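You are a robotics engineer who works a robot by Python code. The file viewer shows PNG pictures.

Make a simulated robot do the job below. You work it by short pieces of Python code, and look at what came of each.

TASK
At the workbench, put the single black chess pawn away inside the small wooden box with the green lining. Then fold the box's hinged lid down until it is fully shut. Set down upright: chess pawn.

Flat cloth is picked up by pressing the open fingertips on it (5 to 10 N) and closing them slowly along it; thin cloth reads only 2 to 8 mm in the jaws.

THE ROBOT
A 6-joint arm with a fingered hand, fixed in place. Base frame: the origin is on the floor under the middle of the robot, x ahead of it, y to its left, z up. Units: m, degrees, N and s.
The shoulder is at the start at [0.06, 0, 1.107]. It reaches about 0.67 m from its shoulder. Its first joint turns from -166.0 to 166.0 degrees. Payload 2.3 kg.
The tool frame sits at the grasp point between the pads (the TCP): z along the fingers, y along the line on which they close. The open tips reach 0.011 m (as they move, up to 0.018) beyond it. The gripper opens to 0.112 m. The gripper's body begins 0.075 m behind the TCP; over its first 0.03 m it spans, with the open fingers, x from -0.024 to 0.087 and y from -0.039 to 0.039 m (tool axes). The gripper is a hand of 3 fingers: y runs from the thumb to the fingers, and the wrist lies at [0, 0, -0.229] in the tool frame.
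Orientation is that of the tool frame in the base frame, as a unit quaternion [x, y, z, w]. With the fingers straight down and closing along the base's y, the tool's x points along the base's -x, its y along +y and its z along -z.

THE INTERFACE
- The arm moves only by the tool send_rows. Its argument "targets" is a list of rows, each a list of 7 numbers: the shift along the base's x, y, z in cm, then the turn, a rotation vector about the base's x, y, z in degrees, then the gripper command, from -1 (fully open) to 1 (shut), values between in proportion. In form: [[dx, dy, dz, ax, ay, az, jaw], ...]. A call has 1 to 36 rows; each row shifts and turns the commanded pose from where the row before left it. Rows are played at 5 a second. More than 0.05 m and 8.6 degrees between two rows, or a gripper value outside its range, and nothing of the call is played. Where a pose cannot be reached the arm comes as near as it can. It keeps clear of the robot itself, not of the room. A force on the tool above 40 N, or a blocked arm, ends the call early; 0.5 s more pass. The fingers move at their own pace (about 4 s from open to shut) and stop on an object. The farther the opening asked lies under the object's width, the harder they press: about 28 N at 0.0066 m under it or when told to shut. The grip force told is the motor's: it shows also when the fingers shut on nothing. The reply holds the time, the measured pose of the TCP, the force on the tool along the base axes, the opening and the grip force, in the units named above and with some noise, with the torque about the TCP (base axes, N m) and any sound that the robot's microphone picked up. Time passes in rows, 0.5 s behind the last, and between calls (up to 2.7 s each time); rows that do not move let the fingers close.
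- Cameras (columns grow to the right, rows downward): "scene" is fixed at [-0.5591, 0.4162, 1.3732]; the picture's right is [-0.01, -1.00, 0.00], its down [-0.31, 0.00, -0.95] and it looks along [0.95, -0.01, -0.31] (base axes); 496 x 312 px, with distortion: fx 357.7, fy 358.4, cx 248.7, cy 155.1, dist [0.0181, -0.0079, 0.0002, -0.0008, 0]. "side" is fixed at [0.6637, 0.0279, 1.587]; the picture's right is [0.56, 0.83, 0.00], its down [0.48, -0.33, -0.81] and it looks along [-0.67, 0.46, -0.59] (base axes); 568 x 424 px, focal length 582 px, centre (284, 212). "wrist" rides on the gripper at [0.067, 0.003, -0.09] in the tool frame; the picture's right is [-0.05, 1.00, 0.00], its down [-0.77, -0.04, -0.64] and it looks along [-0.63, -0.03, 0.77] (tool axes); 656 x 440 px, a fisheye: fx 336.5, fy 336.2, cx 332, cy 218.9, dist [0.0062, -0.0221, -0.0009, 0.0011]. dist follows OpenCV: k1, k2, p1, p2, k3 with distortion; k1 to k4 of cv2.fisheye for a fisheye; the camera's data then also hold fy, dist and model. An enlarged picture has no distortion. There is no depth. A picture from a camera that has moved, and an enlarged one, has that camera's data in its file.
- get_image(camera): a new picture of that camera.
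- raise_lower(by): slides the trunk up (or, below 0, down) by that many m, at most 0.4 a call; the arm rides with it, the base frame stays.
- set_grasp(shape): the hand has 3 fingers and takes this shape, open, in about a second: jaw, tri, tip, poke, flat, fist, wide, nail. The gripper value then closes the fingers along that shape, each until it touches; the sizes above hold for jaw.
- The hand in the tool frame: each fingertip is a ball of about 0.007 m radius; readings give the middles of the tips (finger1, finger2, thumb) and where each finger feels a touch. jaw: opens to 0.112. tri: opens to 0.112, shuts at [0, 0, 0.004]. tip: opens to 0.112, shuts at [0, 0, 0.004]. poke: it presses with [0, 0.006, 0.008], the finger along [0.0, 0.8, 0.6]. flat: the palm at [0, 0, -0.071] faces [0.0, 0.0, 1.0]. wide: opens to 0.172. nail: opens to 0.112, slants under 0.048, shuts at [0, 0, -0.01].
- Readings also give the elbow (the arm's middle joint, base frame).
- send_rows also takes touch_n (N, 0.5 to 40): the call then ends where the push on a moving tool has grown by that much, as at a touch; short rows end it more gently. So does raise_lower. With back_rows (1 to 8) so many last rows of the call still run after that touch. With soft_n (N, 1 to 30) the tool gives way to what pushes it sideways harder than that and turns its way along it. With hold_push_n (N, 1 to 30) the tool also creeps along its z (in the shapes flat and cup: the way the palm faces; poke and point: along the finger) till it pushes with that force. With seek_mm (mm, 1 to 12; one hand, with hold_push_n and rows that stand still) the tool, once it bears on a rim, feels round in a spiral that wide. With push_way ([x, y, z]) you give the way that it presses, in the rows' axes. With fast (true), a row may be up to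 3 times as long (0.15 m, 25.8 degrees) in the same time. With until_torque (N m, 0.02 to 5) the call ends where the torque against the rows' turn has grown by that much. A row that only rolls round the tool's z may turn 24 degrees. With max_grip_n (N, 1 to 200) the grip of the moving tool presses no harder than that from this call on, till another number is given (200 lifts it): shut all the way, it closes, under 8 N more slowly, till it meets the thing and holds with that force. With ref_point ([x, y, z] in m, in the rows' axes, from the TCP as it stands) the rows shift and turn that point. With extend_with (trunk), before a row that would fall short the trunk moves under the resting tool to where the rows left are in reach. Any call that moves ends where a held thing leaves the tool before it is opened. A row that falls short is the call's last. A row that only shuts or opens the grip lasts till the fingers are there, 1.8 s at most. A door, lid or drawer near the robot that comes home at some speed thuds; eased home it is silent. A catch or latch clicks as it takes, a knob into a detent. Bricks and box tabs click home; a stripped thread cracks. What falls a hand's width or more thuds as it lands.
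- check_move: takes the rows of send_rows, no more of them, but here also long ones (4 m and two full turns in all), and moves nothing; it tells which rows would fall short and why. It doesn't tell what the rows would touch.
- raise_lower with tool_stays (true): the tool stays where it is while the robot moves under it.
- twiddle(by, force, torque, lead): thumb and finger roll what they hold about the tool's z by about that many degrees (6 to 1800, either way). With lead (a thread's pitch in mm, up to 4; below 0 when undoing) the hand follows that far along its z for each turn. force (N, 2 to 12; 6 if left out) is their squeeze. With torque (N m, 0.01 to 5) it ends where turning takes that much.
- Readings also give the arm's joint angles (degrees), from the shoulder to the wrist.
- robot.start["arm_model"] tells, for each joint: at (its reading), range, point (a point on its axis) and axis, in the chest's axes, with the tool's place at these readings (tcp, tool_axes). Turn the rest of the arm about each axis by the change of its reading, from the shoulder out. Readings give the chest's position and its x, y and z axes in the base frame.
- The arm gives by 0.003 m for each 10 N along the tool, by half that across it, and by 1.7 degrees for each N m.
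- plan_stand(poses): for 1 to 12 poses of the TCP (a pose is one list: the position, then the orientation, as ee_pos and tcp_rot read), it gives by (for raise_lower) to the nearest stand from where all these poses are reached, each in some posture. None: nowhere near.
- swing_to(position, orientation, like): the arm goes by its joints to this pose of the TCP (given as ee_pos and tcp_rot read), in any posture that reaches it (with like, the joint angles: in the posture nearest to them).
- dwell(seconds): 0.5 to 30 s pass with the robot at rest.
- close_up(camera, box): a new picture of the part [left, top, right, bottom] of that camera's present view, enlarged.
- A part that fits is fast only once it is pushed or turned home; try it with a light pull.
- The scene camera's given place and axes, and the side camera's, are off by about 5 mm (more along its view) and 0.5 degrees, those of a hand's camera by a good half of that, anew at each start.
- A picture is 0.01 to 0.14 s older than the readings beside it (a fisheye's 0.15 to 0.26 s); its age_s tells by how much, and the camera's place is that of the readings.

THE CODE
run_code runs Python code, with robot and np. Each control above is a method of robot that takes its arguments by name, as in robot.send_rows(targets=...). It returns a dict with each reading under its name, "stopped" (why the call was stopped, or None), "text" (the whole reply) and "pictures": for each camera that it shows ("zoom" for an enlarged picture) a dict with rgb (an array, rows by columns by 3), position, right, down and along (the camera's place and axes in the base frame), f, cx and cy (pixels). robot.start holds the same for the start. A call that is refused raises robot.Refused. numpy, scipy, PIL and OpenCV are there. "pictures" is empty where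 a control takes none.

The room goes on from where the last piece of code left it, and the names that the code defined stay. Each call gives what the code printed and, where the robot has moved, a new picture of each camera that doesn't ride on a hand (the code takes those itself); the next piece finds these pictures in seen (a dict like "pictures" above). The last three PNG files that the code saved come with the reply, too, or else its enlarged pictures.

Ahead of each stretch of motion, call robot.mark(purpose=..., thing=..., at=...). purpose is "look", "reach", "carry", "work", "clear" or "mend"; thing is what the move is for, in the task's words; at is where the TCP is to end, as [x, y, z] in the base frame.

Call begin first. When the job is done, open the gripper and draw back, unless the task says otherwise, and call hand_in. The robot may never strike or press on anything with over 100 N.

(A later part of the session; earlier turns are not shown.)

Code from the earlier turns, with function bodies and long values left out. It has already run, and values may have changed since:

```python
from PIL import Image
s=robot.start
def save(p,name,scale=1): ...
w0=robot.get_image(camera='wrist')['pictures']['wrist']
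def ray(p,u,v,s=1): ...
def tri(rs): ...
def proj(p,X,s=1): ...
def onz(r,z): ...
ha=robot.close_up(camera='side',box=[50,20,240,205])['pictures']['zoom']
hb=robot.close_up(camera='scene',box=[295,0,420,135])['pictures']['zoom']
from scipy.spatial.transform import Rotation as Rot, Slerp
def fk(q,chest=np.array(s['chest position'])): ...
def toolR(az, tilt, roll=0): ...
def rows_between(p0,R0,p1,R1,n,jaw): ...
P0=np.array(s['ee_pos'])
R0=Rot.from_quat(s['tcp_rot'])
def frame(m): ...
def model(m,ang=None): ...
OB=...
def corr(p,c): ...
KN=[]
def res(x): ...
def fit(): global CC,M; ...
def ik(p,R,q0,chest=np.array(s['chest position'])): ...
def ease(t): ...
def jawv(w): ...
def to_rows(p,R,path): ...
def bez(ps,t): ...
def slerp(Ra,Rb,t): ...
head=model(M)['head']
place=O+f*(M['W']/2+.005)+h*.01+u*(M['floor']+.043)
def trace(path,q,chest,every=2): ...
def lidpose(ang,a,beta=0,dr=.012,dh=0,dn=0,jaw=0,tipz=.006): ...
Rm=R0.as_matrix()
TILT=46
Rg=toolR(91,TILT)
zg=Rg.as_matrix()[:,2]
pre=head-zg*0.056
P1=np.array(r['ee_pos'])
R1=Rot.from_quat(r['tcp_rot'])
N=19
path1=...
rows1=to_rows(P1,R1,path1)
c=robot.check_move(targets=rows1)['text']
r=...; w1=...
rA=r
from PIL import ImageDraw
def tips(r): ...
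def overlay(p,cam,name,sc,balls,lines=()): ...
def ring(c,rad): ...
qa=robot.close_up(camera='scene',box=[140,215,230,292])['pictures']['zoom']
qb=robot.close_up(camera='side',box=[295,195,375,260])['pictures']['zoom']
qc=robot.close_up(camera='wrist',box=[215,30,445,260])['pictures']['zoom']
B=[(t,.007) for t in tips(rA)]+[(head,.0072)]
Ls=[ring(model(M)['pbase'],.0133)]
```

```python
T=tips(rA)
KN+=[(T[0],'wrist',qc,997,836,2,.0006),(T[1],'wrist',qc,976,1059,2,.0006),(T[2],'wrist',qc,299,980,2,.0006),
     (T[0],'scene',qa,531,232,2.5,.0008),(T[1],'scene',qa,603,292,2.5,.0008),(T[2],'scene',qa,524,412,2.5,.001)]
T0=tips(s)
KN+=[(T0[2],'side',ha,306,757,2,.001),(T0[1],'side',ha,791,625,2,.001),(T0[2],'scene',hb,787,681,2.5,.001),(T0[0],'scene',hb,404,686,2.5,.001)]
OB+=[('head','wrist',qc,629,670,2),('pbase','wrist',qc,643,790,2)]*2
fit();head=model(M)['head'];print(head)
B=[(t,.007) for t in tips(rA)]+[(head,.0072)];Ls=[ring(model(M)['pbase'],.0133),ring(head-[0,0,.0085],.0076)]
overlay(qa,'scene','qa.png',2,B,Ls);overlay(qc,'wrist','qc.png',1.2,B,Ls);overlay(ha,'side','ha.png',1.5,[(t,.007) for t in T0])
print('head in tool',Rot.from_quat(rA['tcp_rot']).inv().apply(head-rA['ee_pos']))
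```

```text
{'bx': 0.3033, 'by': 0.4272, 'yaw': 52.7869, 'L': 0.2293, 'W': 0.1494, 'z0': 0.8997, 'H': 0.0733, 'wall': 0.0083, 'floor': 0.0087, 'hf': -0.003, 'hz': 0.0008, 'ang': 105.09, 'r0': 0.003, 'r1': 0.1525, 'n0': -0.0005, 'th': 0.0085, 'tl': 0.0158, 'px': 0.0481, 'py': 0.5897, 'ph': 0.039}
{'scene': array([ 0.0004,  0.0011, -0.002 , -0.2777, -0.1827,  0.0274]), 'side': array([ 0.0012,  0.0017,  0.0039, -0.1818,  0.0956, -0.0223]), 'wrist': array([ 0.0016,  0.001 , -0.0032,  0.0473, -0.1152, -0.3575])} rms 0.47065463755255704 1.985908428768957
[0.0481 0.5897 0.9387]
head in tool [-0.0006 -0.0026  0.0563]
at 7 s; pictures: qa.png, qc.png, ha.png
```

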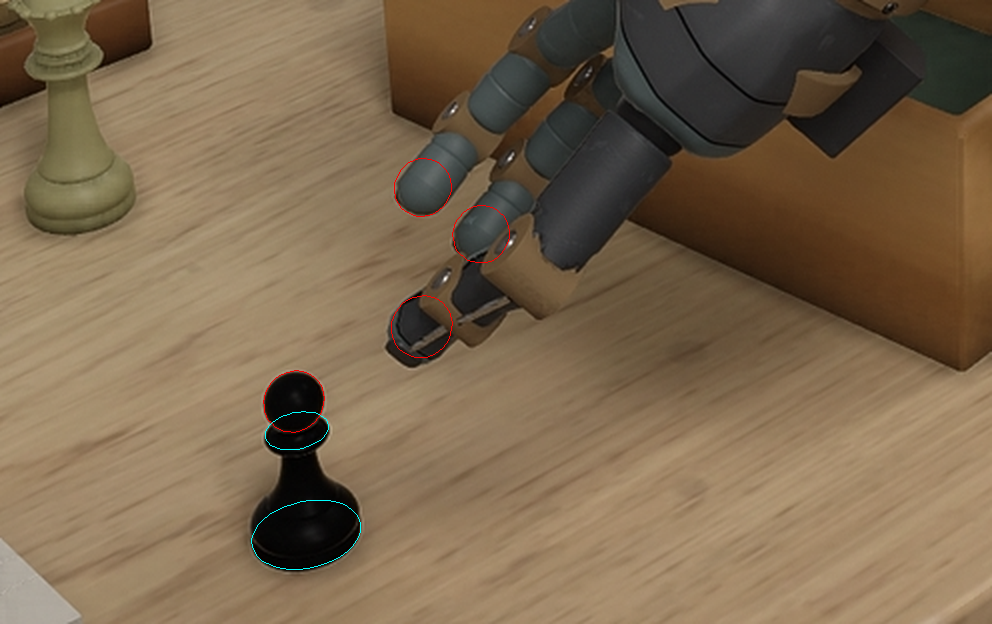

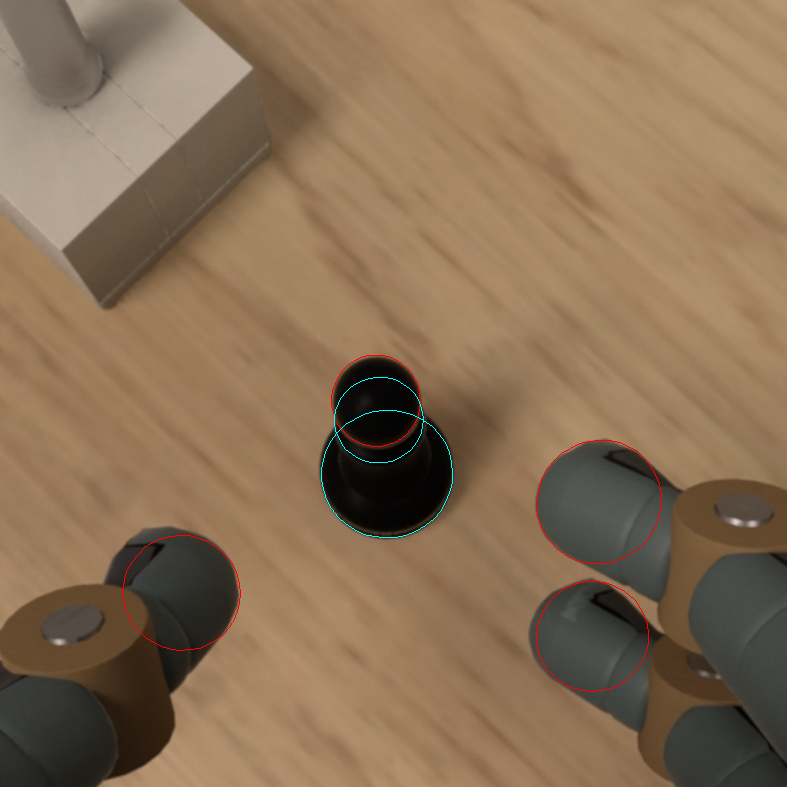

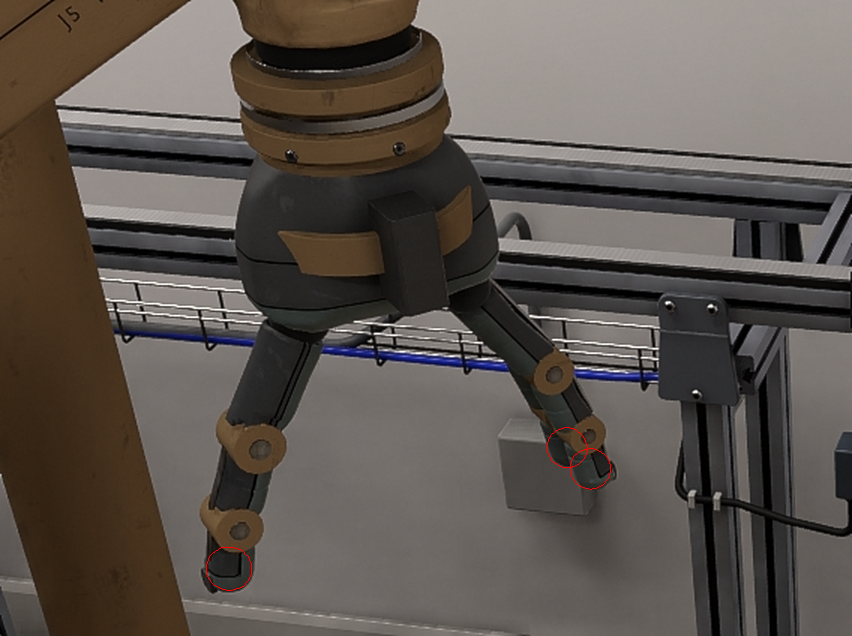

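```python
Mg=Rg.as_matrix()
grasp=model(M)['pbase']+[0,0,.0347]-.0046*Mg[:,2]-.0004*Mg[:,1];print(grasp)
Pm=np.array(rA['ee_pos'])*.5+pre*.5
N=7
path=[(Pm+(grasp-Pm)*ease((i+1)/N),Rg,jawv(.026)) for i in range(N)]
rows=to_rows(Pm,Rg,path)
c=robot.check_move(targets=rows)['text'];print(c)
if c.startswith('every row'):
    robot.mark(purpose='reach',thing='black chess pawn',at=[float(v) for v in grasp])
    rB=robot.send_rows(targets=rows);print(rB['text'])
    qa2=robot.close_up(camera='scene',box=[130,235,200,295])['pictures']['zoom']
    qc2=robot.close_up(camera='wrist',box=[235,110,425,300])['pictures']['zoom']
    B=[(t,.007) for t in tips(rB)]+[(head,.0072)];Ls=[ring(model(M)['pbase'],.0133)]
    overlay(qa2,'scene','qa.png',2,B,Ls);overlay(qc2,'wrist','qc.png',1.5,B,Ls)
    print(tips(rB)-model(M)['pbase'])
```

```text
[0.0478 0.5864 0.9376]
7 rows, max 1.17 cm 0.0 deg
every row is in reach
fingertips at the last pose, as now bent (base frame): [[0.073, 0.597, 0.942], [0.073, 0.583, 0.928], [0.023, 0.588, 0.936]]
time: 8.2
ee_pos: [0.0482, 0.5851, 0.9393]
tcp_rot: [0.645, 0.657, 0.275, -0.277]
ft_force: [0.6, -0.1, 0.1]
wrist_torque: [-0.01, -0.02, 0.02]
opening: 0.0254
gripper_force: 0.0
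shape: jaw
fingertips: [[0.01, 0.0185, 0.003], [-0.0104, 0.0197, 0.0039], [-0.0004, -0.0199, 0.0024]]
joint angles: [-91.0, 55.4, 0.0, 46.3, -9.7, 37.3, 80.4]
elbow: [0.0569, 0.2053, 1.1127]
joints allow a turn about the tool's z of: [90.0, -250.0]
trunk travel left (down, up): [-0.362, 0.228]
chest position: [-0.0023, 0.0024, 1.0069]
chest axes: [[1.0, 0.0, 0.0012], [0.0, 1.0, -0.0028], [-0.0012, 0.0028, 1.0]]
[[ 0.0184  0.0048  0.0448]
 [ 0.0199 -0.0087  0.0295]
 [-0.0198 -0.0035  0.0376]]
at 8 s; pictures: scene, side, qa.png, qc.png
```

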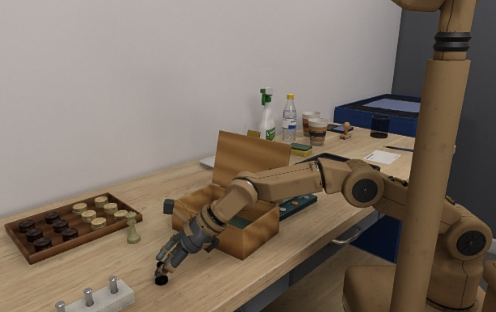

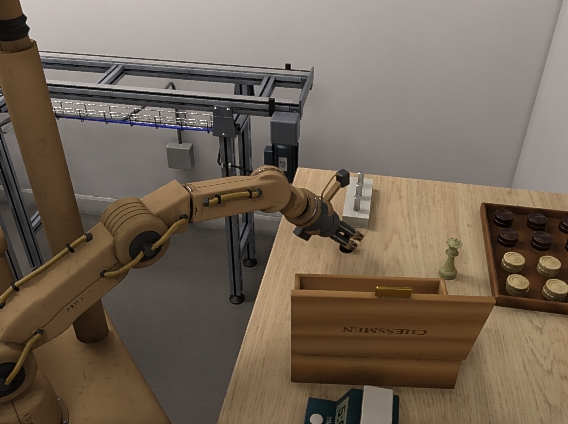

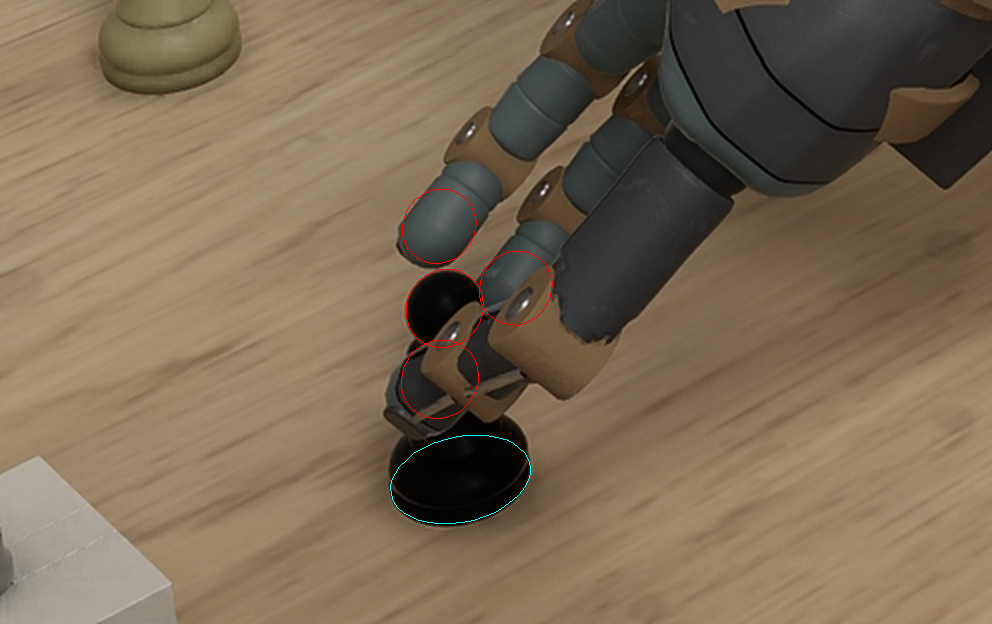

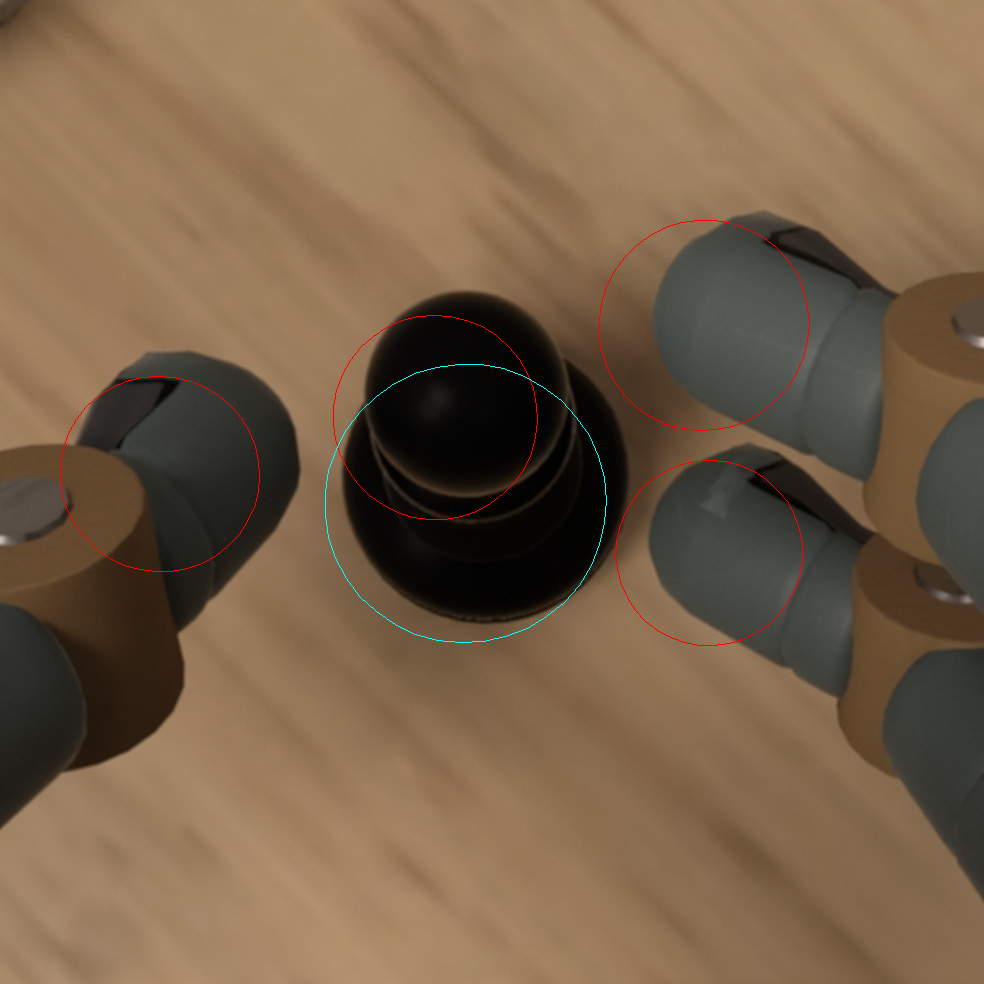

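```python
for p in (w1,qc,qc2): print(p['position'],p['right'],p['along'],p['f'],p['cx'],p['cy'],p['age_s'])
for i in range(3):
    g=robot.close_up(camera='wrist',box=[235,110,425,300]);p=g['pictures']['zoom'];print(p['position'],p['right'],p['along'],p['f'],p['cx'],p['cy'])
print(g['text'],g.keys())
qc3=p
g=robot.get_image(camera='wrist');print(g['text'])
for r_,p_ in((s,w0),(rA,qc),(rB,qc2),(rB,qc3)):
    R_=Rot.from_quat(r_['tcp_rot']);print(R_.inv().apply(p_['position']-r_['ee_pos']),R_.inv().apply(p_['along']))
print(robot.check_move(targets=[[0,0,0,0,0,0,jawv(.026)]])['text'])
overlay(qc3,'wrist','qc.png',1.5,B,Ls)
qa3=robot.close_up(camera='scene',box=[130,235,200,295])['pictures']['zoom'];overlay(qa3,'scene','qa.png',2,B,Ls)
```

```text
[0.0547 0.5317 1.0886] [ 0.9994 -0.0146 -0.03  ] [-0.028   0.1157 -0.9929] 336.5 332.0 218.9 0.243
[0.0547 0.5317 1.0886] [ 0.9994 -0.0146 -0.03  ] [-0.028   0.1157 -0.9929] 815.7 334.1 545.6 0.243
[0.0544 0.5676 1.049 ] [ 0.9994 -0.0153 -0.0294] [-0.0275  0.1119 -0.9933] 1089.2 335.2 378.2 0.231
[0.0544 0.5676 1.049 ] [ 0.9994 -0.0153 -0.0294] [-0.0275  0.1119 -0.9933] 1089.2 335.2 378.2
[0.0544 0.5676 1.049 ] [ 0.9994 -0.0153 -0.0294] [-0.0275  0.1119 -0.9933] 1089.2 335.2 378.2
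[0.0544 0.5676 1.049 ] [ 0.9994 -0.0153 -0.0294] [-0.0275  0.1119 -0.9933] 1089.2 335.2 378.2
3.24 times; it has an f, cx and cy of its own dict_keys(['stopped', 'text', '3.24 times; it has an f, cx and cy of its own', 'pictures'])
taken
[ 0.0671  0.0037 -0.0906] [-0.6342 -0.0296  0.7727]
[ 0.0671  0.0036 -0.0894] [-0.6352 -0.0297  0.7718]
[ 0.0666  0.0063 -0.0889] [-0.6357 -0.0296  0.7713]
[ 0.0666  0.0063 -0.0889] [-0.6357 -0.0296  0.7713]
every row is in reach
fingertips at the last pose, as now bent (base frame): [[0.067, 0.596, 0.943], [0.067, 0.582, 0.929], [0.028, 0.588, 0.936]]
at 8 s; pictures: scene, side, qc.png, qa.png
```

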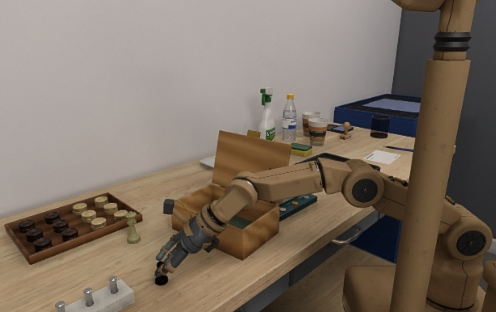

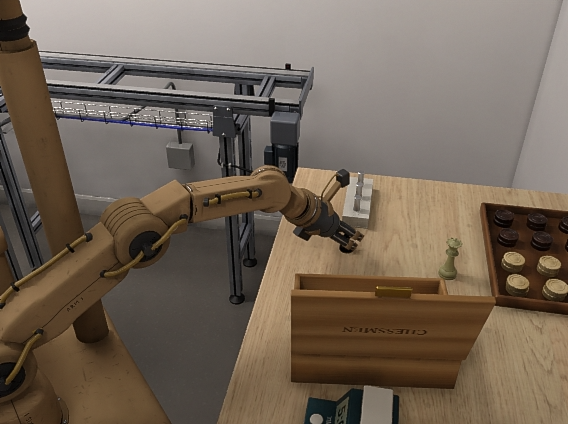

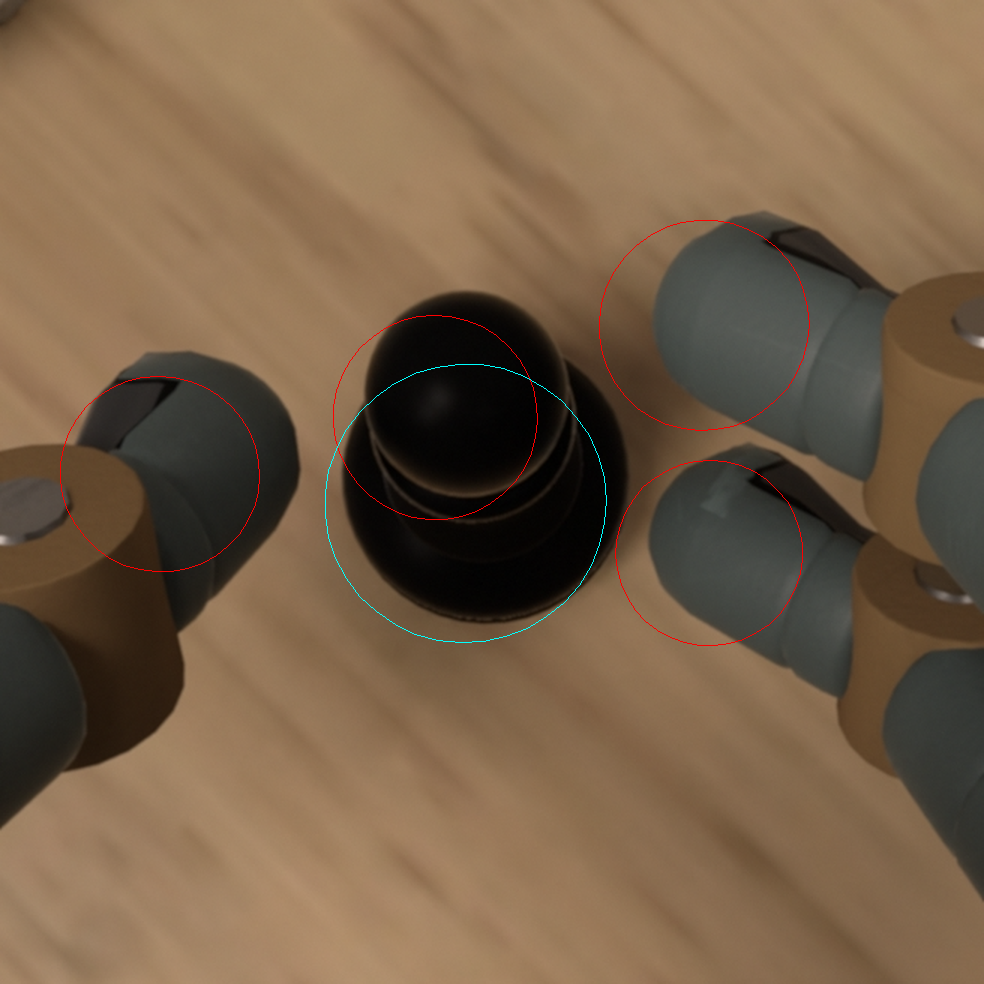

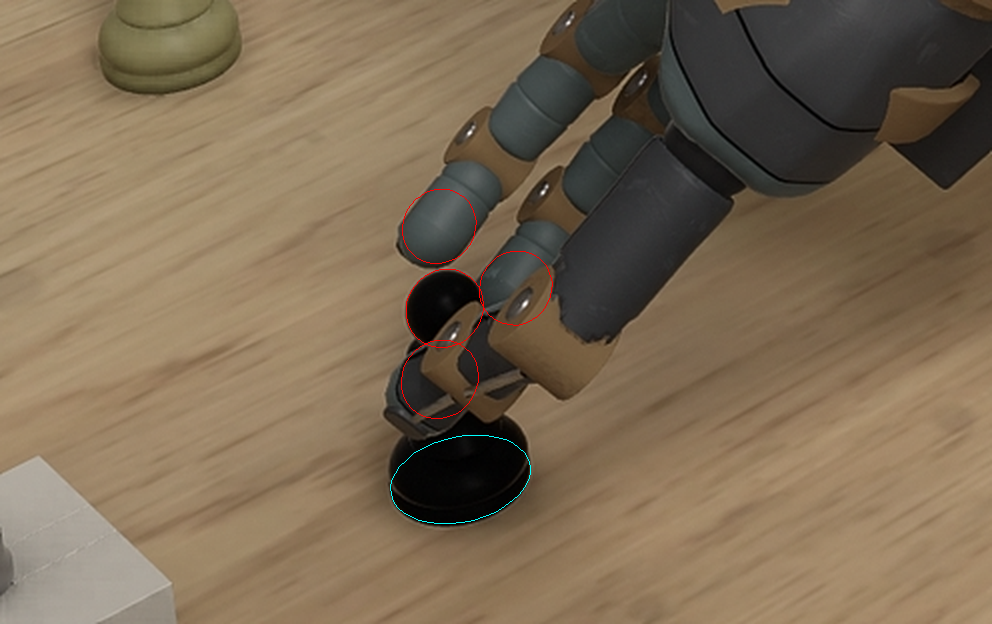

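```python
robot.mark(purpose='reach',thing='black chess pawn',at=[float(v) for v in grasp+[0,.0008,-.0006]])
rC=robot.send_rows(targets=[[0,.08,-.06,0,0,0,1]]+[[0,0,0,0,0,0,1]]*5,max_grip_n=5);print(rC['text'])
qa4=robot.close_up(camera='scene',box=[130,235,200,295])['pictures']['zoom']
qb4=robot.close_up(camera='side',box=[310,205,385,275])['pictures']['zoom']
qc4=robot.close_up(camera='wrist',box=[235,110,425,300])['pictures']['zoom']
B=[(head,.0072)]
overlay(qa4,'scene','qa.png',2,B,Ls);overlay(qb4,'side','qb.png',1.7,B,Ls);save(qc4,'qc.png',1.5)
print(tips(rC)-model(M)['pbase'])
```

```text
time: 10.4
ee_pos: [0.0489, 0.5866, 0.9393]
tcp_rot: [0.645, 0.657, 0.275, -0.278]
ft_force: [-0.1, 0.9, -0.8]
mean force: [0.03, 0.11, 0.22]
wrist_torque: [-0.06, 0.0, -0.01]
opening: 0.0068
gripper_force: 5.5
shape: jaw
fingertips: [[0.0095, 0.0104, 0.0044], [-0.0098, 0.0109, 0.0054], [0.0002, -0.0112, 0.0038]]
touch: [[0.0072, 0.0055, 0.0036], [-0.0063, 0.007, 0.0047], [0.0002, -0.0065, 0.0042]]
joint angles: [-91.0, 55.9, 0.0, 45.5, -9.8, 37.5, 80.4]
elbow: [0.0568, 0.2064, 1.1106]
joints allow a turn about the tool's z of: [90.0, -250.0]
trunk travel left (down, up): [-0.362, 0.228]
chest position: [-0.0023, 0.0023, 1.0069]
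chest axes: [[1.0, 0.0, 0.0012], [0.0, 1.0, -0.0026], [-0.0012, 0.0026, 1.0]]
[[ 0.011   0.0068  0.0434]
 [ 0.0118 -0.0058  0.0288]
 [-0.0104 -0.0004  0.0371]]
at 10 s; pictures: scene, side, qa.png, qb.png, qc.png
```

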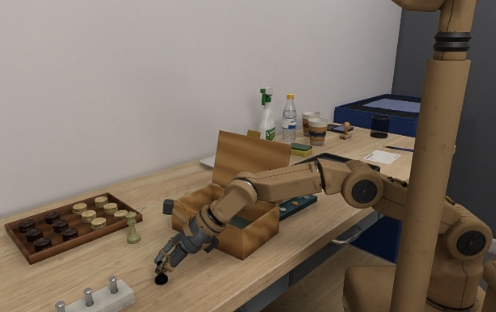

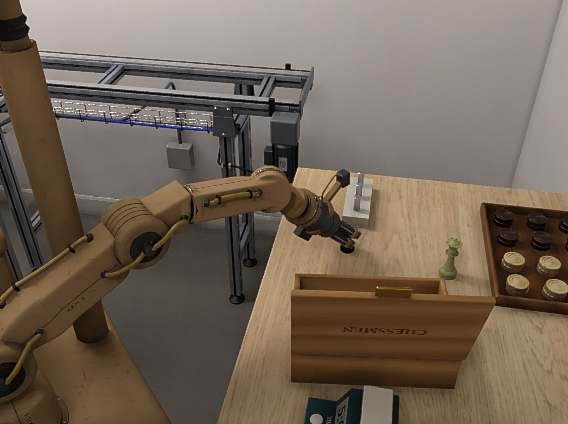

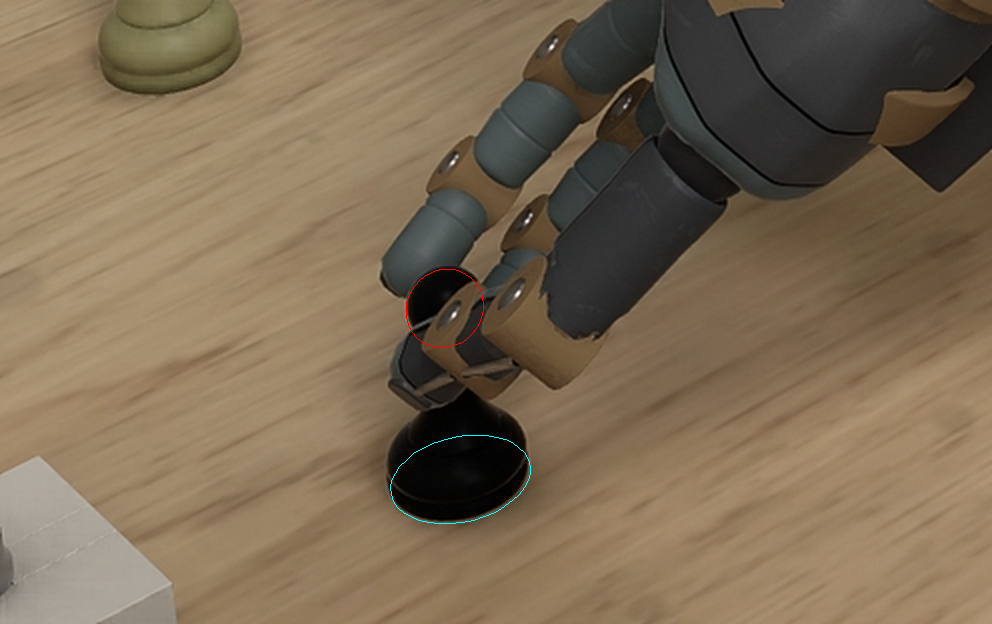

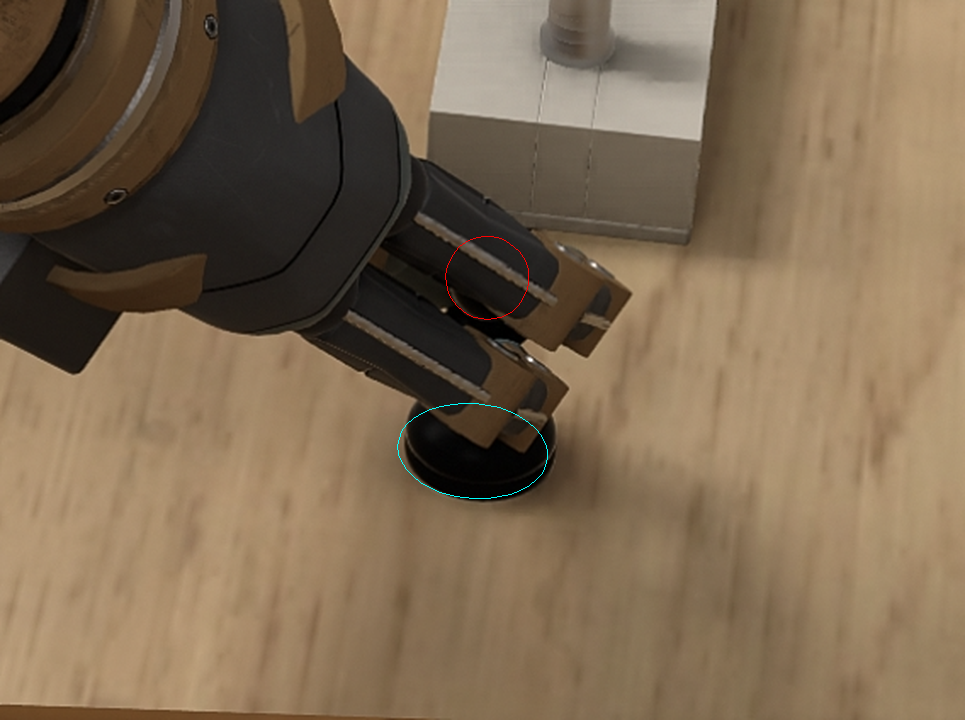

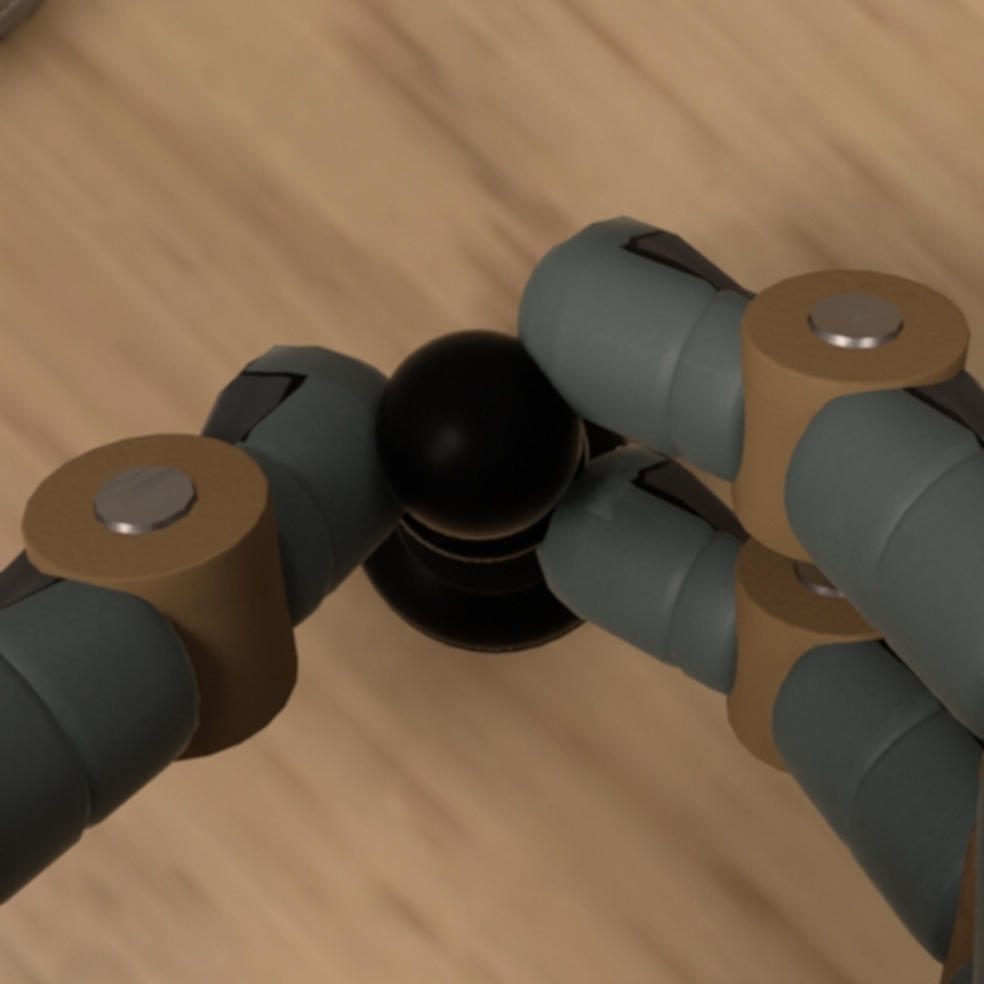

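```python
from scipy.interpolate import CubicSpline, BSpline
def arcpath(fn,N,e=ease):
    ts=np.linspace(0,1,400);ps=np.array([fn(t) for t in ts]);d=np.r_[0,np.cumsum(np.linalg.norm(np.diff(ps,axis=0),axis=1))]
    return [fn(np.interp(e((i+1)/N)*d[-1],d,ts)) for i in range(N)]
def bspl(ps):
    n=len(ps);return BSpline(np.r_[[0]*3,np.linspace(0,1,n-2),[1]*3],np.array(ps),3)
O,h,f,u=frame(M)
def boxc(p): return np.array([(p-O)@f,(p-O)@h,p[2]])
Pc=np.array([.0483,.5866,.9388])
place=O+f*(M['W']/2+.003)+h*.018+u*(M['floor']+Pc[2]-M['z0']);print(place)
hov=place+[0,0,.014]
sp=bspl([Pc,Pc+[0,-.006,.04],Pc+[.02,-.04,.12],hov+[-.05,.02,.105],hov+[0,0,.07],hov])
N=24
ps=arcpath(sp,N)
path=[(p,toolR(91+(62-91)*ease(np.clip(((i+1)/N-.12)/.72,0,1)),TILT),1) for i,p in enumerate(ps)]
rows=to_rows(Pc,Rg,path);trace(path,rC['joint angles'],np.array(rC['chest position']))
print(np.array([boxc(p) for p in ps]))
low=min(b[2]-.042 for b in map(boxc,ps) if M['W']-.035<b[0]<M['W']+.03);print('lowest pawn foot near wall',low)
c=robot.check_move(targets=rows)['text'];print(c)
if c.startswith('every row') and low>.995:
    robot.mark(purpose='carry',thing='black chess pawn',at=[float(v) for v in place])
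    rD=robot.send_rows(targets=rows);print(rD['text'])
    qa5=robot.close_up(camera='scene',box=[180,160,280,240])['pictures']['zoom'];save(qa5,'qa.png',2)
    qc5=robot.close_up(camera='wrist',box=[235,110,425,300])['pictures']['zoom'];save(qc5,'qc.png',1.5)
    w2=robot.get_image(camera='wrist')['pictures']['wrist'];save(w2,'w1.png',1.5)
```

```text
[0.2523 0.4885 0.9475]
24 rows, max 2.26 cm 2.51 deg
0 [0.0483 0.5863 0.9406] [-91.  57.   0.  43. -10.  40.  80.] 0.0
2 [0.0488 0.5838 0.9541] [-91.  56.   0.  42. -11.  42.  79.] 0.0
4 [0.0519 0.5774 0.9782] [-91.  52.   0.  42. -13.  46.  80.] 0.0
6 [0.0615 0.5659 1.0086] [-91.  48.   0.  42. -18.  51.  82.] 0.0
8 [0.0833 0.5501 1.0382] [-90.  43.   0.  44. -21.  56.  84.] 0.0
10 [0.1198 0.5338 1.056 ] [-86.  38.   0.  47. -23.  57.  85.] 0.0
12 [0.1624 0.5194 1.0601] [-81.  35.   0.  51. -23.  56.  87.] 0.0
14 [0.2037 0.5061 1.0535] [-77.  34.   0.  56. -22.  53.  88.] 0.0
16 [0.2354 0.4949 1.0325] [-73.  33.   0.  63. -21.  45.  92.] 0.0
18 [0.2485 0.49   1.0019] [-72.  33.   0.  71. -22.  36.  99.] 0.0
20 [0.2518 0.4887 0.9771] [-71.  34.   0.  76. -23.  29. 103.] 0.0
22 [0.2523 0.4885 0.9633] [-71.  35.   0.  78. -24.  26. 106.] 0.0
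23 [0.2523 0.4885 0.9615] [-71.  35.   0.  78. -25.  25. 107.] 0.0
[[ 0.2993 -0.0275  0.9406]
 [ 0.2987 -0.0281  0.9459]
 [ 0.2974 -0.0292  0.9541]
 [ 0.295  -0.0306  0.9651]
 [ 0.2911 -0.0324  0.9782]
 [ 0.2851 -0.0342  0.993 ]
 [ 0.2765 -0.0357  1.0086]
 [ 0.2648 -0.0363  1.0242]
 [ 0.2496 -0.0352  1.0382]
 [ 0.2311 -0.0317  1.0489]
 [ 0.2107 -0.0261  1.056 ]
 [ 0.1894 -0.0192  1.0595]
 [ 0.168  -0.0117  1.0601]
 [ 0.1471 -0.0043  1.0581]
 [ 0.1271  0.0026  1.0535]
 [ 0.109   0.0086  1.0453]
 [ 0.0951  0.0129  1.0325]
 [ 0.0864  0.0155  1.0171]
 [ 0.0816  0.0169  1.0019]
 [ 0.0792  0.0176  0.9883]
 [ 0.0782  0.0179  0.9771]
 [ 0.0778  0.018   0.9686]
 [ 0.0777  0.018   0.9633]
 [ 0.0777  0.018   0.9615]]
lowest pawn foot near wall 1.0115035222459208
every row is in reach
fingertips at the last pose, as now bent (base frame): [[0.265, 0.492, 0.965], [0.26, 0.48, 0.95], [0.244, 0.496, 0.958]]
time: 15.7
ee_pos: [0.2521, 0.4876, 0.9605]
tcp_rot: [0.789, 0.474, 0.336, -0.201]
ft_force: [-0.3, 0.0, -0.5]
wrist_torque: [-0.03, 0.0, 0.02]
opening: 0.0068
gripper_force: 4.9
shape: jaw
fingertips: [[0.0095, 0.0104, 0.0044], [-0.0098, 0.0109, 0.0054], [0.0002, -0.0112, 0.0038]]
touch: [[0.0067, 0.0064, 0.0039], [-0.007, 0.0073, 0.0049], [0.0002, -0.0065, 0.0045]]
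joint angles: [-71.3, 34.4, 0.0, 80.0, -25.4, 24.1, 108.5]
elbow: [0.1116, 0.1468, 1.1805]
joints allow a turn about the tool's z of: [60.0, -280.0]
trunk travel left (down, up): [-0.362, 0.228]
chest position: [-0.002, 0.002, 1.0069]
chest axes: [[1.0, 0.0, 0.0009], [0.0, 1.0, -0.0024], [-0.0009, 0.0024, 1.0]]
at 16 s; pictures: scene, side, qa.png, qc.png, w1.png
```

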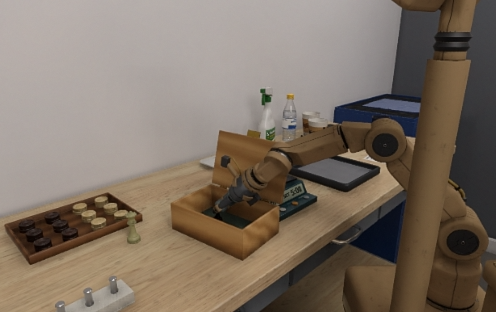

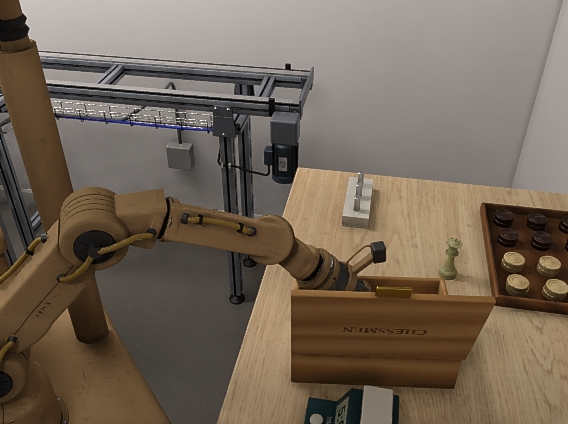

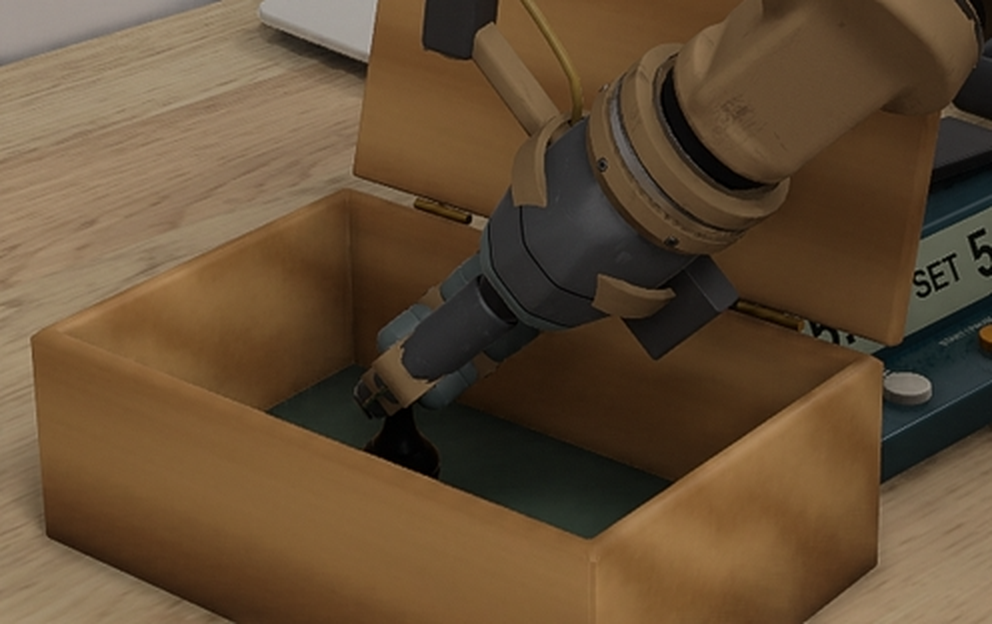

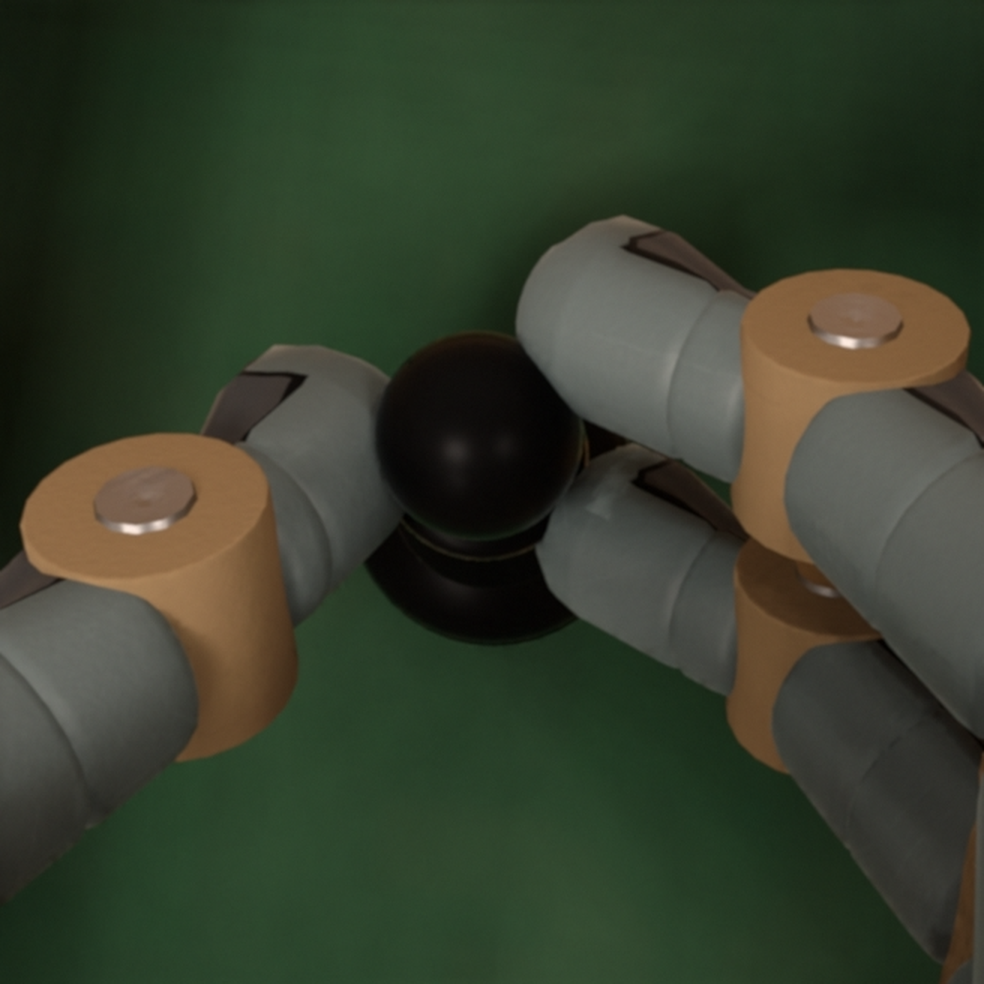

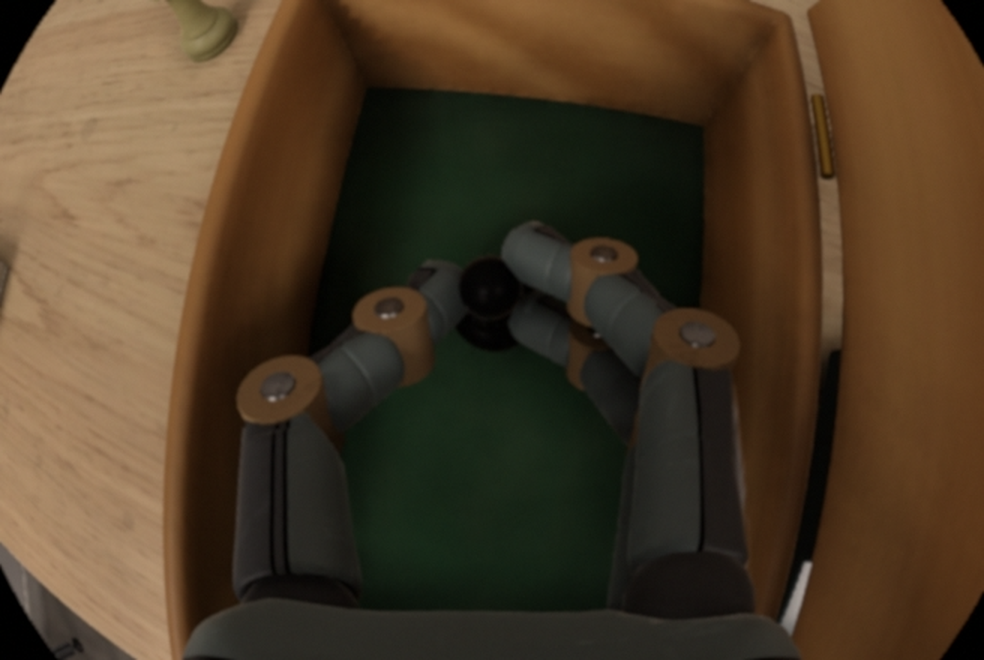

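```python
wz=robot.close_up(camera='wrist',box=[150,0,600,260])['pictures']['zoom']
robot.mark(purpose='carry',thing='black chess pawn',at=[float(v) for v in place])
rE=robot.send_rows(targets=[[0,0,-d,0,0,0,1] for d in(.25,.3,.25,.15,.1,.1,.1,.1,.1,.1,.1)],touch_n=1.5);print(rE['text'])
qc6=robot.close_up(camera='wrist',box=[235,110,425,300])['pictures']['zoom'];save(qc6,'qc.png',1.5)
P=model(M)
overlay(wz,'wrist','wz.png',2,[(P['BLfloor'],.001)],[[P[k] for k in('FRtop','FLtop','BLtop','BRtop')],[P['hinge'],P['hinge']+h*.1],[P['lowRin'],P['lowLin']]])
```

```text
time: 18.4
ee_pos: [0.2526, 0.4884, 0.9457]
tcp_rot: [0.789, 0.474, 0.336, -0.201]
ft_force: [-0.1, 0.4, 0.9]
wrist_torque: [-0.01, 0.0, -0.01]
opening: 0.0071
gripper_force: 5.3
shape: jaw
fingertips: [[0.0095, 0.0104, 0.0044], [-0.0098, 0.0109, 0.0054], [0.0001, -0.0114, 0.0038]]
touch: [[0.0073, 0.0062, 0.0042], [-0.0075, 0.0072, 0.0049], [-0.0003, -0.0059, 0.0036]]
joint angles: [-71.2, 35.6, 0.0, 82.0, -27.6, 20.6, 112.6]
elbow: [0.1107, 0.1484, 1.1754]
joints allow a turn about the tool's z of: [60.0, -280.0]
trunk travel left (down, up): [-0.362, 0.228]
chest position: [-0.0021, 0.0019, 1.0069]
chest axes: [[1.0, 0.0, 0.001], [0.0, 1.0, -0.0022], [-0.001, 0.0022, 1.0]]
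stopped in row 11: the force on the tool changed by as much as was asked; the commanded pose now lies on the row's line, as far along as the tool got
at 18 s; pictures: scene, side, qc.png, wz.png
```

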